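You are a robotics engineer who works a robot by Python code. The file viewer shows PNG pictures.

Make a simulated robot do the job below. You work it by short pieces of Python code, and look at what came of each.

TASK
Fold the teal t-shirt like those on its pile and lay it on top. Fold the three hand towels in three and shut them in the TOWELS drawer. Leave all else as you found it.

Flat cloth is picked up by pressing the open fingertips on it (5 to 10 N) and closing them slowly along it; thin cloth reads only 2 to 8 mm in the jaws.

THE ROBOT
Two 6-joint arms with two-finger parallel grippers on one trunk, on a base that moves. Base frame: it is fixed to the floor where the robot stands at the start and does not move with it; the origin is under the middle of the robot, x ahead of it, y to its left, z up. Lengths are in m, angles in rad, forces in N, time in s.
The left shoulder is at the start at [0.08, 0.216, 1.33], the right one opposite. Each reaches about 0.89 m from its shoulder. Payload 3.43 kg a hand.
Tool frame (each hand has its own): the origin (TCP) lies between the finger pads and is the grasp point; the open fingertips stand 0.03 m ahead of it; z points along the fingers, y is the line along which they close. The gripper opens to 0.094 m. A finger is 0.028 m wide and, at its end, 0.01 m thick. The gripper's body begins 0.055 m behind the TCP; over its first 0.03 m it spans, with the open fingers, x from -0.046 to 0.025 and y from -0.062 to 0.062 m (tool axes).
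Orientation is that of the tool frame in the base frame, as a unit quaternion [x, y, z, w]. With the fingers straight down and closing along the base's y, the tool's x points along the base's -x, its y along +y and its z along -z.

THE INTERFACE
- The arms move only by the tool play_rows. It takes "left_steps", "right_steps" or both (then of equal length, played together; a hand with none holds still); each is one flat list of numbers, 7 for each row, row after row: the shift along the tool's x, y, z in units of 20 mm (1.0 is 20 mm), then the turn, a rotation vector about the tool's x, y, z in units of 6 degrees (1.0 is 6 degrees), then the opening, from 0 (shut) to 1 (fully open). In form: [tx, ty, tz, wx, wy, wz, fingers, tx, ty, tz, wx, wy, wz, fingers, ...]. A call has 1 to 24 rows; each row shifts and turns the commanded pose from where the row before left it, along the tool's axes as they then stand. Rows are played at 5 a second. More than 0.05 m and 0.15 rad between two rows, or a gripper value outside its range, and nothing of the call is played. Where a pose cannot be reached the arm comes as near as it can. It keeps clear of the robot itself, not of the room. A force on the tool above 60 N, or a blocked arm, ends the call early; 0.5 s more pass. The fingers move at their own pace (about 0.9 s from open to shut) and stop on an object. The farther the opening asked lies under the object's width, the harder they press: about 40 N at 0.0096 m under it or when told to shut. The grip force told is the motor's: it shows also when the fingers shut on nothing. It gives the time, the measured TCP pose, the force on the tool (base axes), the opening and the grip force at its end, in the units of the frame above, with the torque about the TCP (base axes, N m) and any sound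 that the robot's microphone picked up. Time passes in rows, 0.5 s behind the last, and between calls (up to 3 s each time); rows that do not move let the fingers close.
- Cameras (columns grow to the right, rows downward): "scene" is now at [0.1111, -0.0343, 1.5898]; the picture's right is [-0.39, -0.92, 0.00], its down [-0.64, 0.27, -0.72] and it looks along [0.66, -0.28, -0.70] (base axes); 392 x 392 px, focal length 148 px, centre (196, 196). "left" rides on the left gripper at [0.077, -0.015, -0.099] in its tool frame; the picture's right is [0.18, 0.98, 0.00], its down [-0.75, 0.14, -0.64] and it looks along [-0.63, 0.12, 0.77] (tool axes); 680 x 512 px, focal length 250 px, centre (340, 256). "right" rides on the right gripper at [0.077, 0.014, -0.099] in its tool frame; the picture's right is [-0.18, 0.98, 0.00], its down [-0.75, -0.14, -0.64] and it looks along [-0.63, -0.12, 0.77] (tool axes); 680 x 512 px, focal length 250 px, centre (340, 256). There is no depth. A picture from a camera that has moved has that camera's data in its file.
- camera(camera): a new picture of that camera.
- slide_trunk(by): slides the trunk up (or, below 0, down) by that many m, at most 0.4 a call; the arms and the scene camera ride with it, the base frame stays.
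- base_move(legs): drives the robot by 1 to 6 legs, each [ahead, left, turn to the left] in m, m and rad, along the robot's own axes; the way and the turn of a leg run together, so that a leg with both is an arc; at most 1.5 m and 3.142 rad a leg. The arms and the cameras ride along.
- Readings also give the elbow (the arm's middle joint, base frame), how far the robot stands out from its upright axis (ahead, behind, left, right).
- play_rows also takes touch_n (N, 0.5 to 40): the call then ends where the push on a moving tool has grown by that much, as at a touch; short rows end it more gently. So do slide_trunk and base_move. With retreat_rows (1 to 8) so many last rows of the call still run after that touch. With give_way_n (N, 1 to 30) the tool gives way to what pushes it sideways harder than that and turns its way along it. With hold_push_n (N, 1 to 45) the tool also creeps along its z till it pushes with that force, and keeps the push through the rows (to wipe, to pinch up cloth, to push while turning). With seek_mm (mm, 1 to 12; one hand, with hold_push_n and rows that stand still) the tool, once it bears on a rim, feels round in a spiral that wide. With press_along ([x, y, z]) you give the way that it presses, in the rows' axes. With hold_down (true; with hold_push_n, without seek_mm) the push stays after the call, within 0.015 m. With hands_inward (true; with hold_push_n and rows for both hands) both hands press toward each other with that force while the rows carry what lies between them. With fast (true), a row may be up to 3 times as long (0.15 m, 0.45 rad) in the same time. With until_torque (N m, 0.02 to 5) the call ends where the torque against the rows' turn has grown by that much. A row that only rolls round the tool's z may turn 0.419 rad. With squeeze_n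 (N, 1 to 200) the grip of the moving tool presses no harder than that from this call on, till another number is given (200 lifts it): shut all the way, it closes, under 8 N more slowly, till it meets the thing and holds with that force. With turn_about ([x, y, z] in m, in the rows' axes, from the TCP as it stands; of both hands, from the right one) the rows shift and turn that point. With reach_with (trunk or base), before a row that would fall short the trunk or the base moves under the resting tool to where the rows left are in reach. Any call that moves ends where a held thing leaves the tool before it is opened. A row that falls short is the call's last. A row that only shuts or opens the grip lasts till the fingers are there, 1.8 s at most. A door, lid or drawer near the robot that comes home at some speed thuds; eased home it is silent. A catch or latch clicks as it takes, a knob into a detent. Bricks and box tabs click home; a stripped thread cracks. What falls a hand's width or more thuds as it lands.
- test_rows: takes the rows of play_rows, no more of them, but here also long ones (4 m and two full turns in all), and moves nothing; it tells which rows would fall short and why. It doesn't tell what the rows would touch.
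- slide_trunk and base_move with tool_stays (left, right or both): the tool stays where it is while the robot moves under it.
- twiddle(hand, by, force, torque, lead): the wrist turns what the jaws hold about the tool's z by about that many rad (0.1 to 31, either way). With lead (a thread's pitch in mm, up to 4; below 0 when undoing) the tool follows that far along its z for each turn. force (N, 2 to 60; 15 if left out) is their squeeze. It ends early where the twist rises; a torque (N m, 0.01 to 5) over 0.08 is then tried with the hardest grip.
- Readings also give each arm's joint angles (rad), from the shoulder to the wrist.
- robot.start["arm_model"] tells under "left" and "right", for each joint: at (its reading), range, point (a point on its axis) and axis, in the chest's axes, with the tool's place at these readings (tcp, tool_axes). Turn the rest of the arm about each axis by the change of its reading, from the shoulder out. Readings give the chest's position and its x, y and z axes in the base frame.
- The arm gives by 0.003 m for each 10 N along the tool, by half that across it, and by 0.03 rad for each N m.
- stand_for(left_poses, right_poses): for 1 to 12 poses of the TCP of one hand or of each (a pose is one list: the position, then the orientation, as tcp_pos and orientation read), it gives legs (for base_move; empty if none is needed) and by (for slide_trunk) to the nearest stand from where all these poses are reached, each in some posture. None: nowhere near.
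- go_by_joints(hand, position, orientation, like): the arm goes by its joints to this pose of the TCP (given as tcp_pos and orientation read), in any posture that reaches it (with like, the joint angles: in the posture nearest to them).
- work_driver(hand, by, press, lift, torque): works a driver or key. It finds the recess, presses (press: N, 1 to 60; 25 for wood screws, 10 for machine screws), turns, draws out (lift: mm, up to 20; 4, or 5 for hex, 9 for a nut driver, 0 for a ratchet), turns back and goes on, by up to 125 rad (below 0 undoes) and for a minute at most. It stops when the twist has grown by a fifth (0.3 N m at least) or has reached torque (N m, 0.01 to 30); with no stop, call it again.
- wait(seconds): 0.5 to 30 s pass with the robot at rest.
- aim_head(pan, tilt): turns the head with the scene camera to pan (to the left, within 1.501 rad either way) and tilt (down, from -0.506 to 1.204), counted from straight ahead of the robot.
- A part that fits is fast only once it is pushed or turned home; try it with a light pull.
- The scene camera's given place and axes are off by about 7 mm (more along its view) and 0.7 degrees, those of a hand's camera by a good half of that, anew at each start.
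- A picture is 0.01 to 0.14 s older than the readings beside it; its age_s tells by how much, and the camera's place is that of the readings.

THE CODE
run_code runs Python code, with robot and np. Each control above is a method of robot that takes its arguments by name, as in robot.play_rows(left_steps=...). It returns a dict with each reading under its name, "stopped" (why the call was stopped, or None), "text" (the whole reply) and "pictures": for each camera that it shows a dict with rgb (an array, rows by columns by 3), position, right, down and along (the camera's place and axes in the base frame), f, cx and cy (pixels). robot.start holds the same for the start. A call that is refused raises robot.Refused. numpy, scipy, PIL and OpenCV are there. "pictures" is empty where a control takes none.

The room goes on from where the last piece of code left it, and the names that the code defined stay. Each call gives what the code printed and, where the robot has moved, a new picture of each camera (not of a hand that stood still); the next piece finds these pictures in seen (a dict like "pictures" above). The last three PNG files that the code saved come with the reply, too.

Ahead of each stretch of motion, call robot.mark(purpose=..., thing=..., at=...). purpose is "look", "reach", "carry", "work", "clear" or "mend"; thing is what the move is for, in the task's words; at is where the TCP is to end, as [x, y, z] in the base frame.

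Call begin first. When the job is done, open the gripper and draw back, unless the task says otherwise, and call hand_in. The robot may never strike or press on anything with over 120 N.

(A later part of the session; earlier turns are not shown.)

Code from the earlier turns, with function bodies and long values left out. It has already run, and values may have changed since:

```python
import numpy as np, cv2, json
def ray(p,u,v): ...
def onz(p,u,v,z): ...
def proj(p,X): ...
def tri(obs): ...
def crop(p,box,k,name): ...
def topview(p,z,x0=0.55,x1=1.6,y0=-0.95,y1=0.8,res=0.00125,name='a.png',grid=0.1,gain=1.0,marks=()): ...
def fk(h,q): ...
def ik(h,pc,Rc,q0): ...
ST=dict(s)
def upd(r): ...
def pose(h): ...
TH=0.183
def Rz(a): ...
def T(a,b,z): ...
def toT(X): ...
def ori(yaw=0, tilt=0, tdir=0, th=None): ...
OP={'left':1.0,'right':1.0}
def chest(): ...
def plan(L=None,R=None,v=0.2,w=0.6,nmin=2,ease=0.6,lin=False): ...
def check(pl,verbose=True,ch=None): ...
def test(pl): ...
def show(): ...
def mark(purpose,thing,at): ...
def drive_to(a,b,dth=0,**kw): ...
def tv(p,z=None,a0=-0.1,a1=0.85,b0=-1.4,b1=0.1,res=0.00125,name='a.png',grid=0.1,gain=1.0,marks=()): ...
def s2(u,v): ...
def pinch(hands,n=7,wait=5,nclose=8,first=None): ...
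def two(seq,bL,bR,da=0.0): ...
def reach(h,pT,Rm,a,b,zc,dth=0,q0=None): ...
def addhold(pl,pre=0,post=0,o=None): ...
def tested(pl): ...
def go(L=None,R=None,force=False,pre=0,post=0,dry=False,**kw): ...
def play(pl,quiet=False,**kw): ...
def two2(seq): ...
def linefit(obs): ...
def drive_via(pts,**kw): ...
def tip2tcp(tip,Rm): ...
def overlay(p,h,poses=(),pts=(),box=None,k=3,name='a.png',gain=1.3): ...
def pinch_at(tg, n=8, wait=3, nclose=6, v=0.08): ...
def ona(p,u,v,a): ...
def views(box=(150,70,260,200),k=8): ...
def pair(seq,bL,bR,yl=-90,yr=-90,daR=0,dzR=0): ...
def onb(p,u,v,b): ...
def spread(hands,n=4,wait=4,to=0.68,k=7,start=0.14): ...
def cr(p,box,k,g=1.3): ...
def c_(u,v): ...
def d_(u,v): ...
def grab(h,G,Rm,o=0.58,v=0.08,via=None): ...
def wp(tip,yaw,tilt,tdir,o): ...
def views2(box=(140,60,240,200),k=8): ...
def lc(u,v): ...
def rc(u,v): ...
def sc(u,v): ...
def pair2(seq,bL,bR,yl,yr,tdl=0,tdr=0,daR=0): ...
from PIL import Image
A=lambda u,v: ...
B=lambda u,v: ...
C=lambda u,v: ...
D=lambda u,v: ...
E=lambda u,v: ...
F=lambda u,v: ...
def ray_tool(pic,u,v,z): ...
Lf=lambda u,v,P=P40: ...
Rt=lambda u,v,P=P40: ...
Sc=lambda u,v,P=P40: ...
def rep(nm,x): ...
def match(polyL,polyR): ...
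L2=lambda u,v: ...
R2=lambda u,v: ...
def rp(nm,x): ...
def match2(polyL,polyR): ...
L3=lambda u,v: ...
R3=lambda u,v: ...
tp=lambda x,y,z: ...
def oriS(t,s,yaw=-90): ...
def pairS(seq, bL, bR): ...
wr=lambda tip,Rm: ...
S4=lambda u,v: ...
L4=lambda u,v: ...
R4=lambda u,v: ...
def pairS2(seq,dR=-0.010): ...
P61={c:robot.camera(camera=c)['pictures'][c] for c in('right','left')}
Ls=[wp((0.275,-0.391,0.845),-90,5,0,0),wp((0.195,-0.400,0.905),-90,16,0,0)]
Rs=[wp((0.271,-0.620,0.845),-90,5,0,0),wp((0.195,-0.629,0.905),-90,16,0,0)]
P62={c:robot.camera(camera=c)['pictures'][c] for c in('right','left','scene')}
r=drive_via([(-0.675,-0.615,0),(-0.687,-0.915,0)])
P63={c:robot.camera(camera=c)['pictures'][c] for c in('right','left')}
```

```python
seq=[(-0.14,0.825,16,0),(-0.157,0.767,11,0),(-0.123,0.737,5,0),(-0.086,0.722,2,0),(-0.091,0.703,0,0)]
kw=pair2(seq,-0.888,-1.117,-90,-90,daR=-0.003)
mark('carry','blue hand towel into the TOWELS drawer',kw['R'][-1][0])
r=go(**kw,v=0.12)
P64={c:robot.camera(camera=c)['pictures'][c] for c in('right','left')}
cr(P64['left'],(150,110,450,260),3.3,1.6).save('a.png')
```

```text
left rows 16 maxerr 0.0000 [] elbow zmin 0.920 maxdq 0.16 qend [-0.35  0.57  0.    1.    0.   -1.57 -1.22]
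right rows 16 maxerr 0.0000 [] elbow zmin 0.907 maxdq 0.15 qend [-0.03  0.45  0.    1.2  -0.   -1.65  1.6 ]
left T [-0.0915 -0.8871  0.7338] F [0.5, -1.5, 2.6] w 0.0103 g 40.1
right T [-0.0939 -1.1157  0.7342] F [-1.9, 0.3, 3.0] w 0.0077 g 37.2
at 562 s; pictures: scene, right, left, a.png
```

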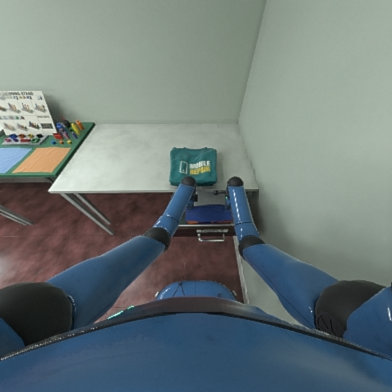

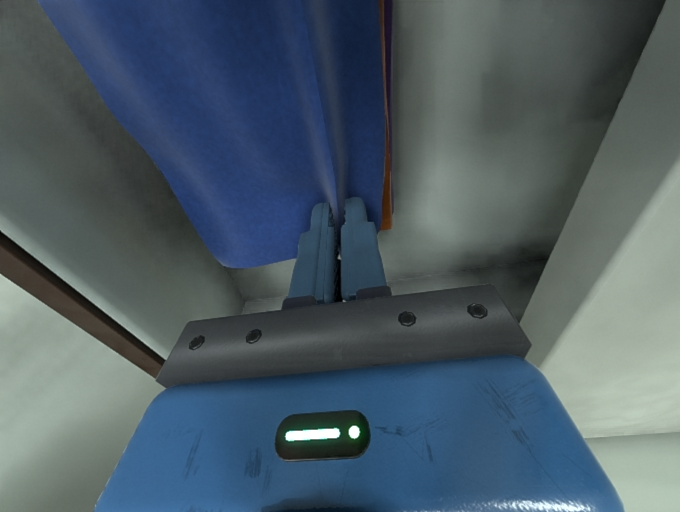

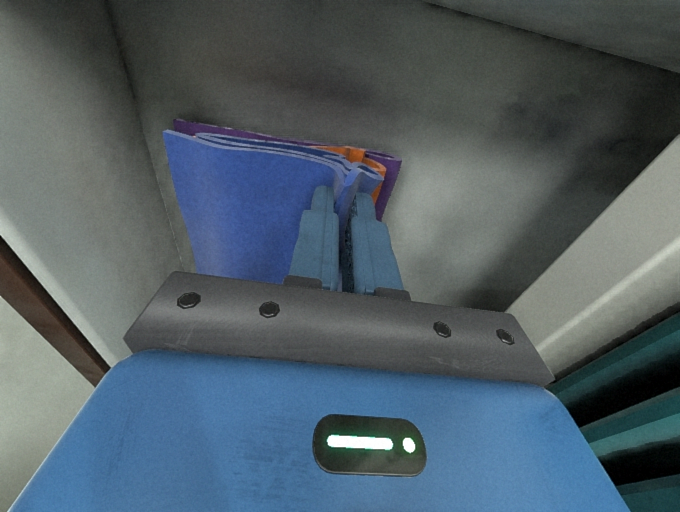

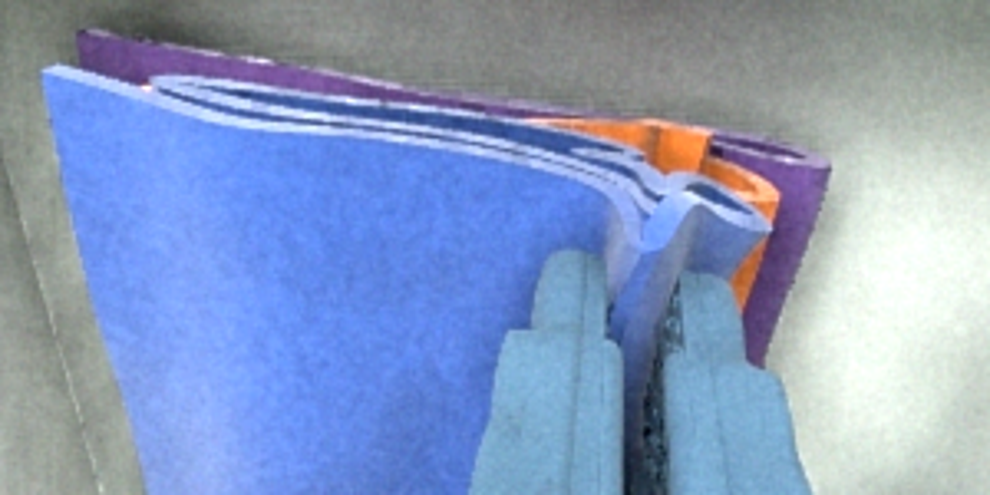

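```python
mark('work','smooth the blue hand towel flat',pose('right')[0]+T(0.008,0,0)-T(0,0,0)-[0,0,0.005])
os=[0]*5+list(np.linspace(0.11,0.49,7)[1:])+[0.49]
rows=np.array([[0,(0.008/0.02/6 if 5<=i<11 else 0),0,0,0,0,o] for i,o in enumerate(os)],float)
print(pose('left')[1][:,1]@Rz(TH))
r=play({h:dict(rows=rows) for h in('left','right')},hold_push_n=6)
P65={c:robot.camera(camera=c)['pictures'][c] for c in('right','left')}
cr(P65['left'],(150,110,450,260),3.3,1.6).save('a.png')
```

```text
[1.     0.0011 0.0013]
left T [-0.0842 -0.8874  0.7249] F [1.2, -1.0, 2.0] w 0.0464 g 0.1
right T [-0.0867 -1.1156  0.7289] F [-2.1, -0.7, 2.8] w 0.0458 g 0.1
at 565 s; pictures: scene, right, left, a.png
```

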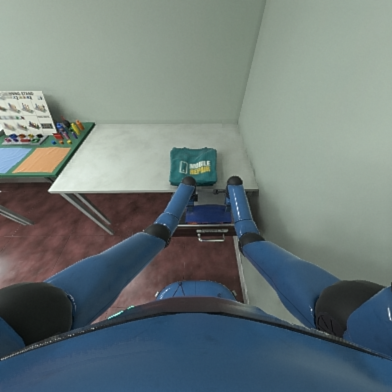

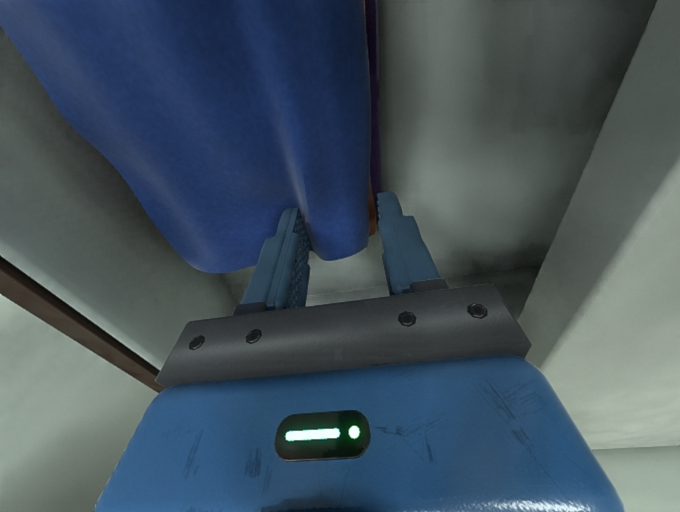

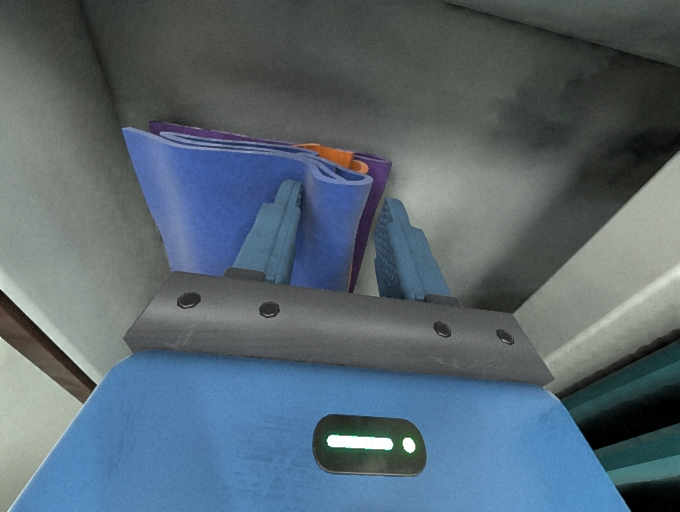

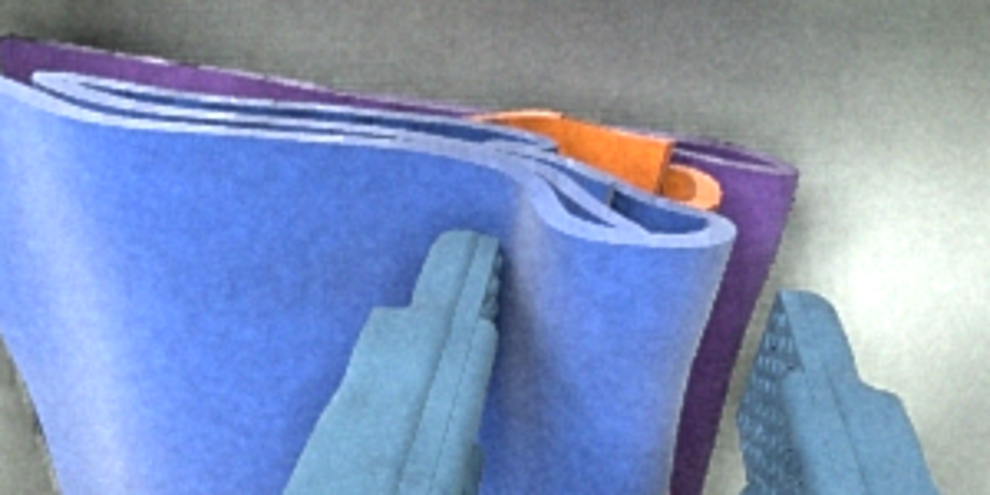

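```python
Ls=[wp((-0.086,-0.887,0.745),-90,1,0,0.49),wp((-0.115,-0.88,0.83),-90,12,0,0.49),wp((-0.15,-0.82,0.90),-90,26,0,0.49)]
Rs=[wp((-0.088,-1.116,0.745),-90,1,0,0.49),wp((-0.118,-1.11,0.83),-90,12,0,0.49),wp((-0.17,-1.085,0.875),-90,26,0,0.45)]
mark('clear','blue hand towel',Rs[-1][0])
r=go(L=Ls,R=Rs,v=0.18)
P66={c:robot.camera(camera=c)['pictures'][c] for c in('right','left','scene')}
tv(P66['right'],0.695,-0.32,0.03,-1.3,-0.75,0.0007,'a.png',0.05,1.5)
tv(P66['left'],0.695,-0.32,0.03,-1.3,-0.75,0.0007,'b.png',0.05,1.5)
```

```text
left rows 9 maxerr 0.0000 [] elbow zmin 0.915 maxdq 0.21 qend [-0.33  0.23  0.    2.12 -0.15 -1.91 -1.33]
right rows 9 maxerr 0.0000 [] elbow zmin 0.903 maxdq 0.20 qend [-0.14  0.1   0.    2.2  -0.06 -1.85  1.68]
left T [-0.163  -0.8203  0.9262] F [0.4, -0.9, -1.2] w 0.0464 g 0.1
right T [-0.1835 -1.0857  0.9006] F [-2.3, -1.2, 1.0] w 0.0427 g 0.0
at 568 s; pictures: scene, right, left, a.png, b.png
```

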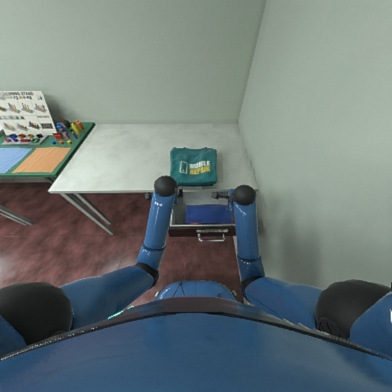

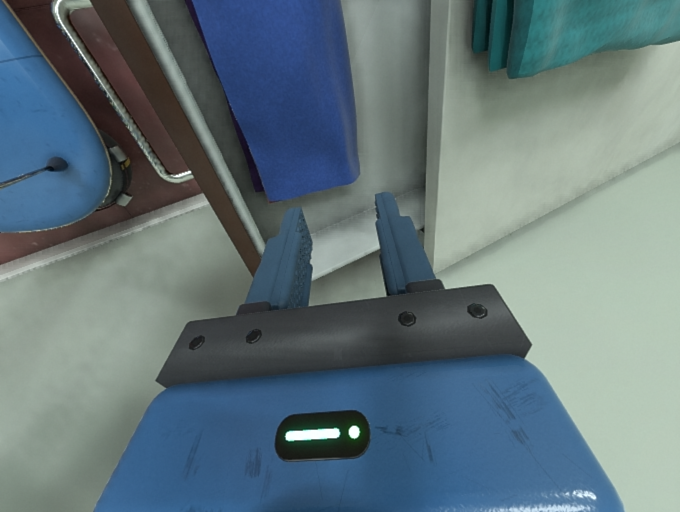

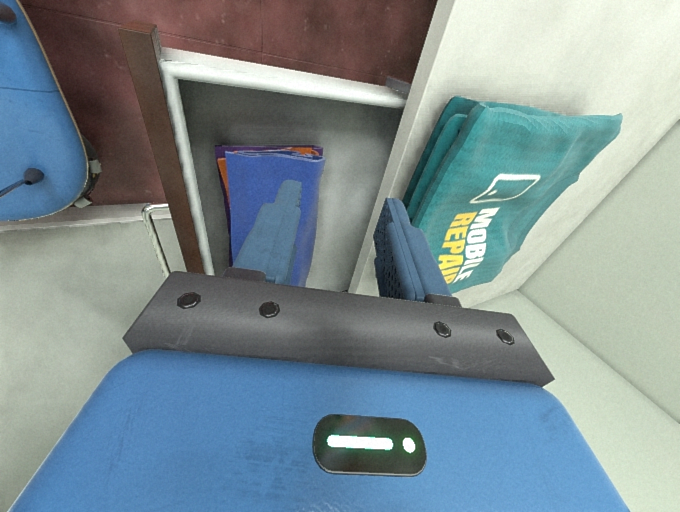

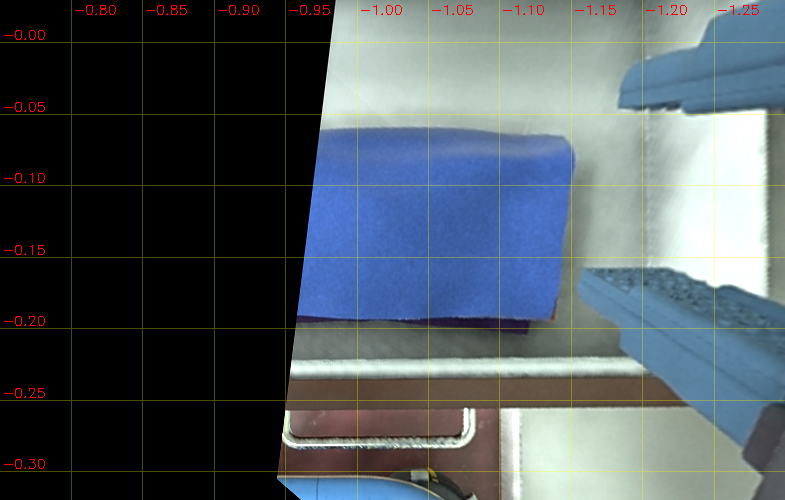

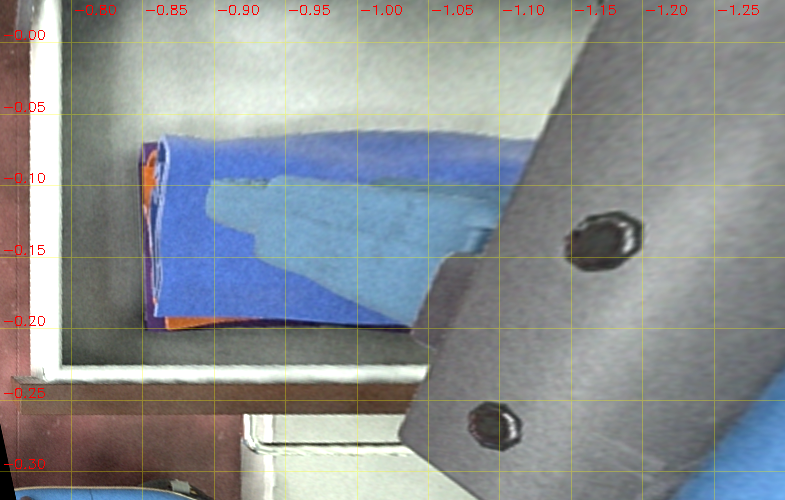

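```python
cr(P66['left'],(200,125,350,215),6,1.5).save('a.png')
X,e=tri([(P66['left'],325,159),(P65['left'],372,181)]);print('blue far fold left',toT(X),e)
X,e=tri([(P66['right'],350,183),(P65['right'],340,260)]);print('blue bulge right',toT(X),e)
for uv in((66,28),(110,98),(156,166)): print('bar',toT(onz(P66['right'],*uv,0.673)))
print('bar L',toT(onz(P66['left'],152,225,0.673)))
X,e=tri([(P66['right'],163,178),(P66['scene'],225,239.5)]);print(toT(X),e)
x,y,h=ST['robot x, y, heading'];print(toT([x,y,0]))
for base_a in(-0.687,-0.72,-0.75):
    for a_ in(-0.295,-0.046):
        for t_ in (45,35):
            print(base_a,a_,t_,reach('right',(a_,-1.011,0.680),ori(-90,t_,0),base_a,-0.914,1.26,q0=np.array(ST['right_joint angles'])))
```

```text
blue far fold left [-0.0759 -0.8552  0.7163] [array([-0. , -0.9]), array([-0.4,  2.5])]
blue bulge right [-0.0905 -1.1419  0.7089] [array([-1.6, -1.4]), array([2.4, 3.5])]
bar [-0.2857 -0.9579  0.673 ]
bar [-0.2871 -1.0043  0.673 ]
bar [-0.2862 -1.0658  0.673 ]
bar L [-0.2865 -0.9627  0.673 ]
[-0.2867 -1.0811  0.6744] [array([1.5, 2.5]), array([-0.5,  0. ])]
[-0.6867 -0.9141  0.    ]
-0.687 -0.295 45 (array([-0.62, -0.39,  0.  ,  1.8 , -0.59, -0.82,  2.46]), np.float64(0.0), array([-0.  , -0.28, -0.35]))
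-0.687 -0.295 35 (array([-0.55, -0.34,  0.  ,  1.84, -0.36, -1.  ,  2.24]), np.float64(0.0), array([ 0.01, -0.26, -0.35]))
-0.687 -0.046 45 (array([-0.28,  0.25,  0.  ,  1.13, -0.33, -0.65,  2.03]), np.float64(0.0), array([ 0.2 , -0.18, -0.34]))
-0.687 -0.046 35 (array([-0.26,  0.32,  0.  ,  1.11, -0.2 , -0.85,  1.92]), np.float64(0.0), array([ 0.22, -0.18, -0.33]))
-0.72 -0.295 45 (array([-0.54, -0.32,  0.  ,  1.75, -0.53, -0.8 ,  2.35]), np.float64(0.0), array([ 0.01, -0.25, -0.36]))
-0.72 -0.295 35 (array([-0.48, -0.26,  0.  ,  1.78, -0.32, -0.99,  2.16]), np.float64(0.0), array([ 0.03, -0.24, -0.36]))
-0.72 -0.046 45 (array([-0.26,  0.37,  0.  ,  0.97, -0.33, -0.59,  2.03]), np.float64(0.0), array([ 0.24, -0.17, -0.32]))
-0.72 -0.046 35 (array([-0.24,  0.44,  0.  ,  0.93, -0.2 , -0.78,  1.91]), np.float64(0.0), array([ 0.26, -0.17, -0.31]))
-0.75 -0.295 45 (array([-0.48, -0.24,  0.  ,  1.7 , -0.48, -0.78,  2.27]), np.float64(0.0), array([ 0.03, -0.24, -0.36]))
-0.75 -0.295 35 (array([-0.43, -0.19,  0.  ,  1.72, -0.29, -0.98,  2.1 ]), np.float64(0.0), array([ 0.05, -0.23, -0.36]))
-0.75 -0.046 45 (array([-0.24,  0.49,  0.  ,  0.77, -0.35, -0.52,  2.05]), np.float64(0.0), array([ 0.28, -0.17, -0.3 ]))
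-0.75 -0.046 35 (array([-0.23,  0.57,  0.  ,  0.71, -0.21, -0.69,  1.92]), np.float64(0.0), array([ 0.3 , -0.16, -0.28]))
at 568 s; pictures: a.png
```

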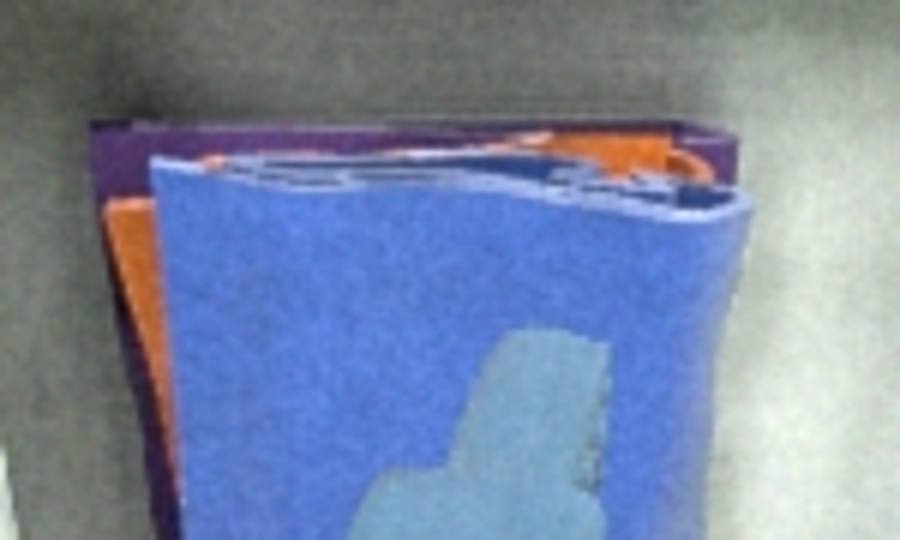

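```python
Rh=ori(-90,45,0);G=T(-0.2935,-1.011,0.680)
Rw=[(T(-0.295,-1.035,0.835),ori(-90,38,0),0.40),(G-0.055*Rh[:,2],Rh,0.36),(G,Rh,0.36)]
mark('reach','handle of the TOWELS drawer',G)
r=go(R=Rw,v=0.14)
```

```text
right rows 14 maxerr 0.0000 [] elbow zmin 0.895 maxdq 0.12 qend [-0.64 -0.39  0.    1.8  -0.6  -0.83  2.48]
left T [-0.163  -0.8204  0.9263] F [0.4, -0.4, -1.4] w 0.0464 g 0.0
right T [-0.292  -1.0112  0.6787] F [-4.0, -0.8, -0.9] w 0.0337 g 0.1
at 572 s; pictures: scene, right
```

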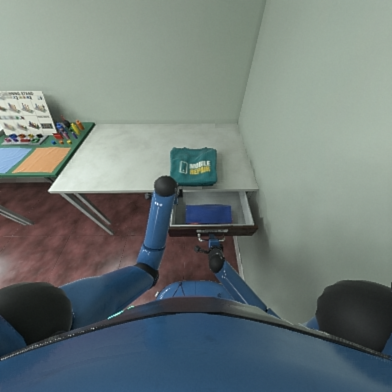

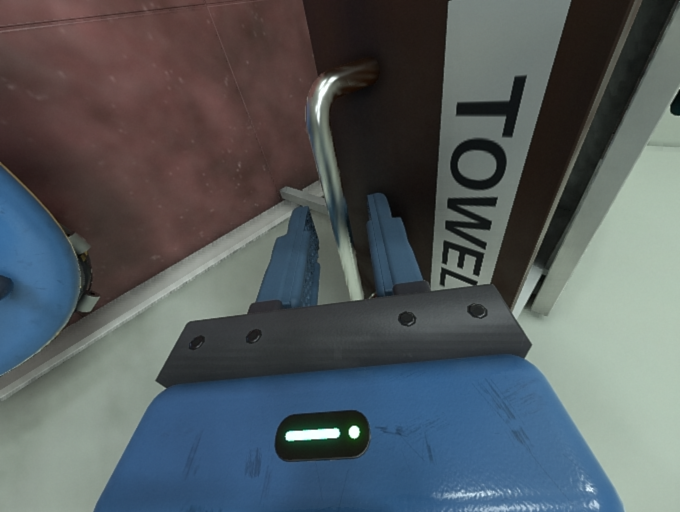

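```python
mark('work','shut the TOWELS drawer',T(-0.046,-1.011,0.680))
r=play({'right':dict(rows=np.array([[0,0,0,0,0,0,0]],float))},squeeze_n=25)
if 0.005<ST['right_gripper_width']<0.014:
    p,Rr=pose('right');tgt=toT(p);tgt[0]=-0.066
    r=go(R=[(T(*tgt),Rr,0)],v=0.09,give_way_n=8)
```

```text
left T [-0.1629 -0.8207  0.9261] F [0.4, -0.3, -1.4] w 0.0464 g 0.1
right T [-0.2911 -1.011   0.6809] F [0.6, -1.1, 3.9] w 0.0099 g 23.9
right rows 15 maxerr 0.0000 [] elbow zmin 0.895 maxdq 0.06 qend [-0.3   0.18  0.    1.23 -0.35 -0.67  2.06]
left T [-0.1644 -0.8198  0.9271] F [1.0, -0.6, -1.2] w 0.0464 g 0.0
right T [-0.071  -1.0098  0.6808] F [-12.7, 2.6, 4.2] w 0.0099 g 22.8
at 577 s; pictures: scene, right
```

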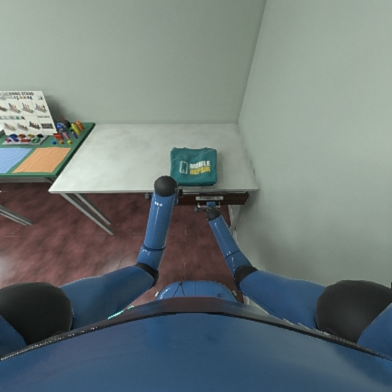

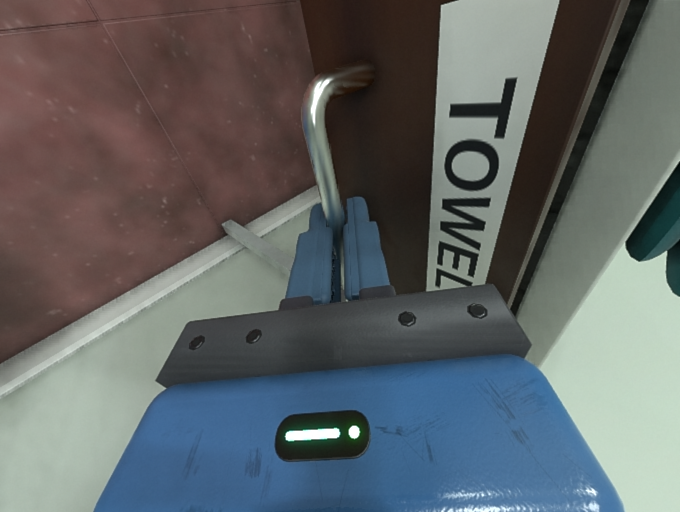

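```python
p,Rr=pose('right');tgt=toT(p);tgt[0]=-0.034
r=go(R=[(T(*tgt),Rr,0)],v=0.022,ease=0.2,touch_n=10)
print(r['text'][:600])
```

```text
right rows 10 maxerr 0.0000 [] elbow zmin 0.909 maxdq 0.02 qend [-0.28  0.29  0.    1.09 -0.31 -0.63  2.02]
['heard: thud', "stopped in row 10 (right hand): the force on the tool changed by as much as was asked; the commanded pose now lies on the row's line, as far along as the tool got"]
STOPPED stopped in row 10 (right hand): the force on the tool changed by as much as was asked; the commanded pose now lies on the row's line, as far along as the tool got
left T [-0.1637 -0.8204  0.9269] F [1.3, -1.3, -0.7] w 0.0464 g 0.1
right T [-0.0419 -1.0097  0.6807] F [-5.0, 1.5, 0.4] w 0.0099 g 22.3
clock: 579.0
left_tcp_pos: [0.6763, -0.2515, 0.9269]
left_orientation: [0.624, 0.749, 0.172, 0.143]
left_wrist_force: [1.3, -1.3, -0.7]
left_ft_torque: [0.13, 0.1, -0.03]
left_gripper_width: 0.0464
left_gripper_force: 0.1
left_joint angles: [-0.326, 0.227, 0.0, 2.119, -0.15, -1.913, -1.326]
left_elbow: [0.339, -0.232, 0.915]
right_tcp_pos: [0.8306, -0.4155, 0.6807]
right_orientation: [0.586, 0.714, 0.297, 0.243]
right_wrist_force: [-5.0, 1.5, 0.4]
right_ft_torque: [0.05, -0.17, -0.11]
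right_gripper_width: 0.0099
right_gripper_force: 22.3
right_joint angles: [-0.283, 0.26, 0.0, 1.129, -0.314, -
at 579 s; pictures: scene, right
```

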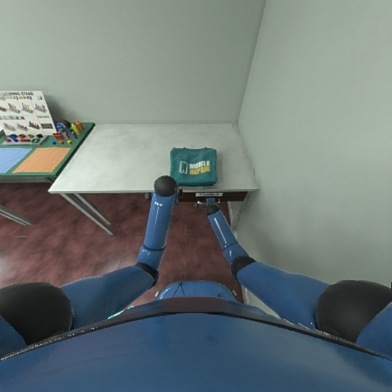

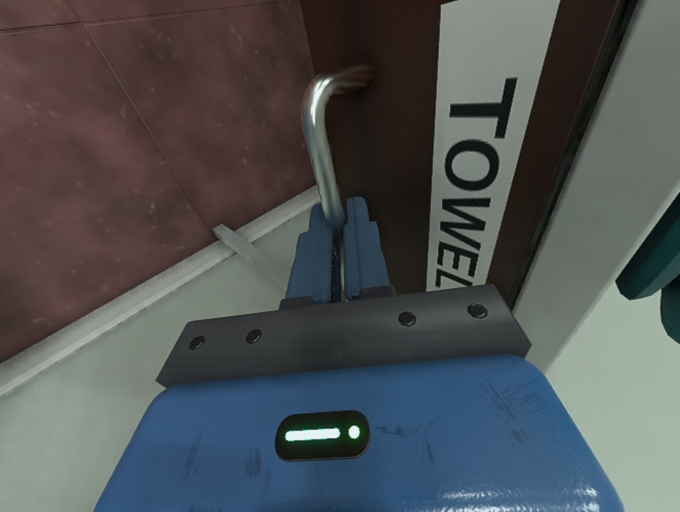

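```python
p,Rr=pose('right')
Rw=[(p-0.003*Rr[:,2],Rr,0.31),(p-0.05*Rr[:,2],Rr,0.36),(T(-0.15,-1.04,0.80),ori(-90,38,0),0.7),(T(-0.20,-1.09,0.90),ori(-90,32,0),1.0)]
mark('clear','handle of the TOWELS drawer',Rw[-1][0])
OP['right']=0.11
r=go(R=Rw,v=0.16,squeeze_n=200)
P67={c:robot.camera(camera=c)['pictures'][c] for c in('right','left','scene')}
cr(P67['scene'],(140,120,280,260),7,1.4).save('a.png')
Image.fromarray(P67['left']['rgb']).save('b.png')
```

```text
right rows 12 maxerr 0.0000 [] elbow zmin 0.896 maxdq 0.18 qend [-0.14 -0.01  0.    2.28 -0.08 -1.72  1.68]
left T [-0.1631 -0.8203  0.9263] F [1.6, -1.3, -0.1] w 0.0464 g 0.0
right T [-0.1983 -1.0909  0.899 ] F [-3.1, 0.1, -1.8] w 0.0939 g 0.0
at 583 s; pictures: scene, right, a.png, b.png
```

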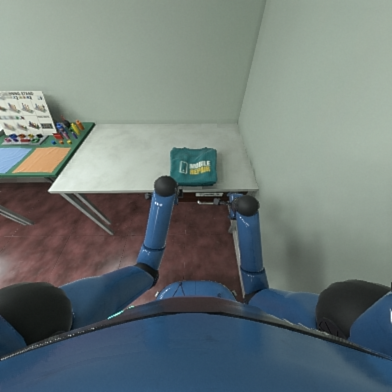

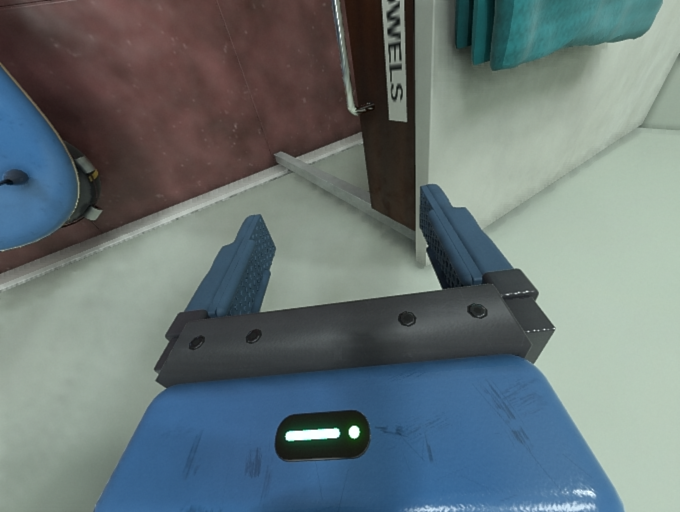

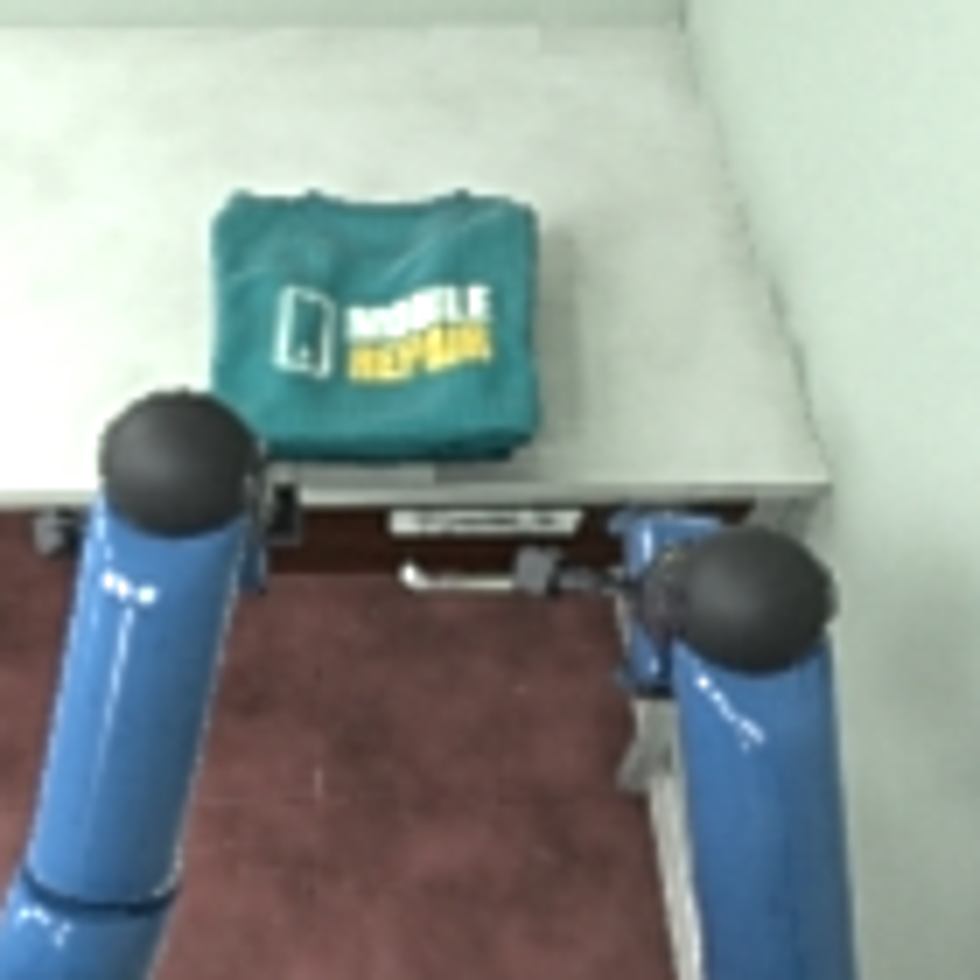

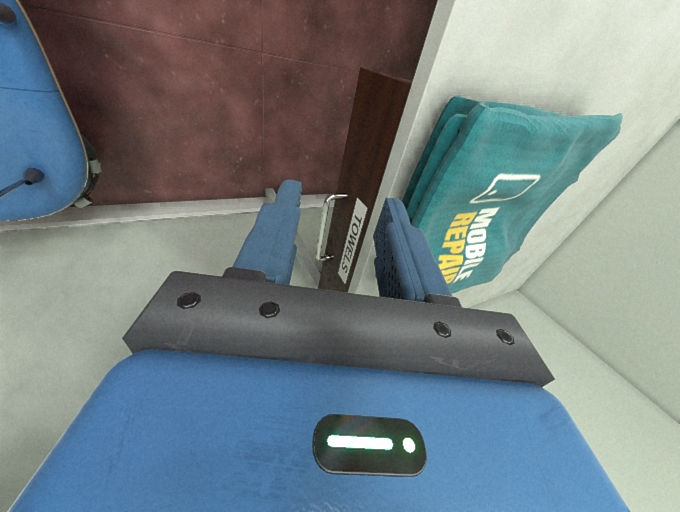

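```python
for uv in((338,20),(346,70),(351,100)): print('R bar',toT(onz(P67['right'],*uv,0.673)))
for uv in((326,210),(320,250)): print('L bar',toT(onz(P67['left'],*uv,0.673)))
show()
```

```text
R bar [-0.0373 -0.9886  0.673 ]
R bar [-0.036  -1.0337  0.673 ]
R bar [-0.0348 -1.0657  0.673 ]
L bar [-0.0387 -0.9609  0.673 ]
L bar [-0.037  -1.0512  0.673 ]
left T [-0.1631 -0.8203  0.9263] F [1.6, -1.3, -0.1] w 0.0464 g 0.0
right T [-0.1983 -1.0909  0.899 ] F [-3.1, 0.1, -1.8] w 0.0939 g 0.0
at 583 s; pictures: none, as the robot has not moved
```

Request:
hand_in()

```text
Handed in.
```

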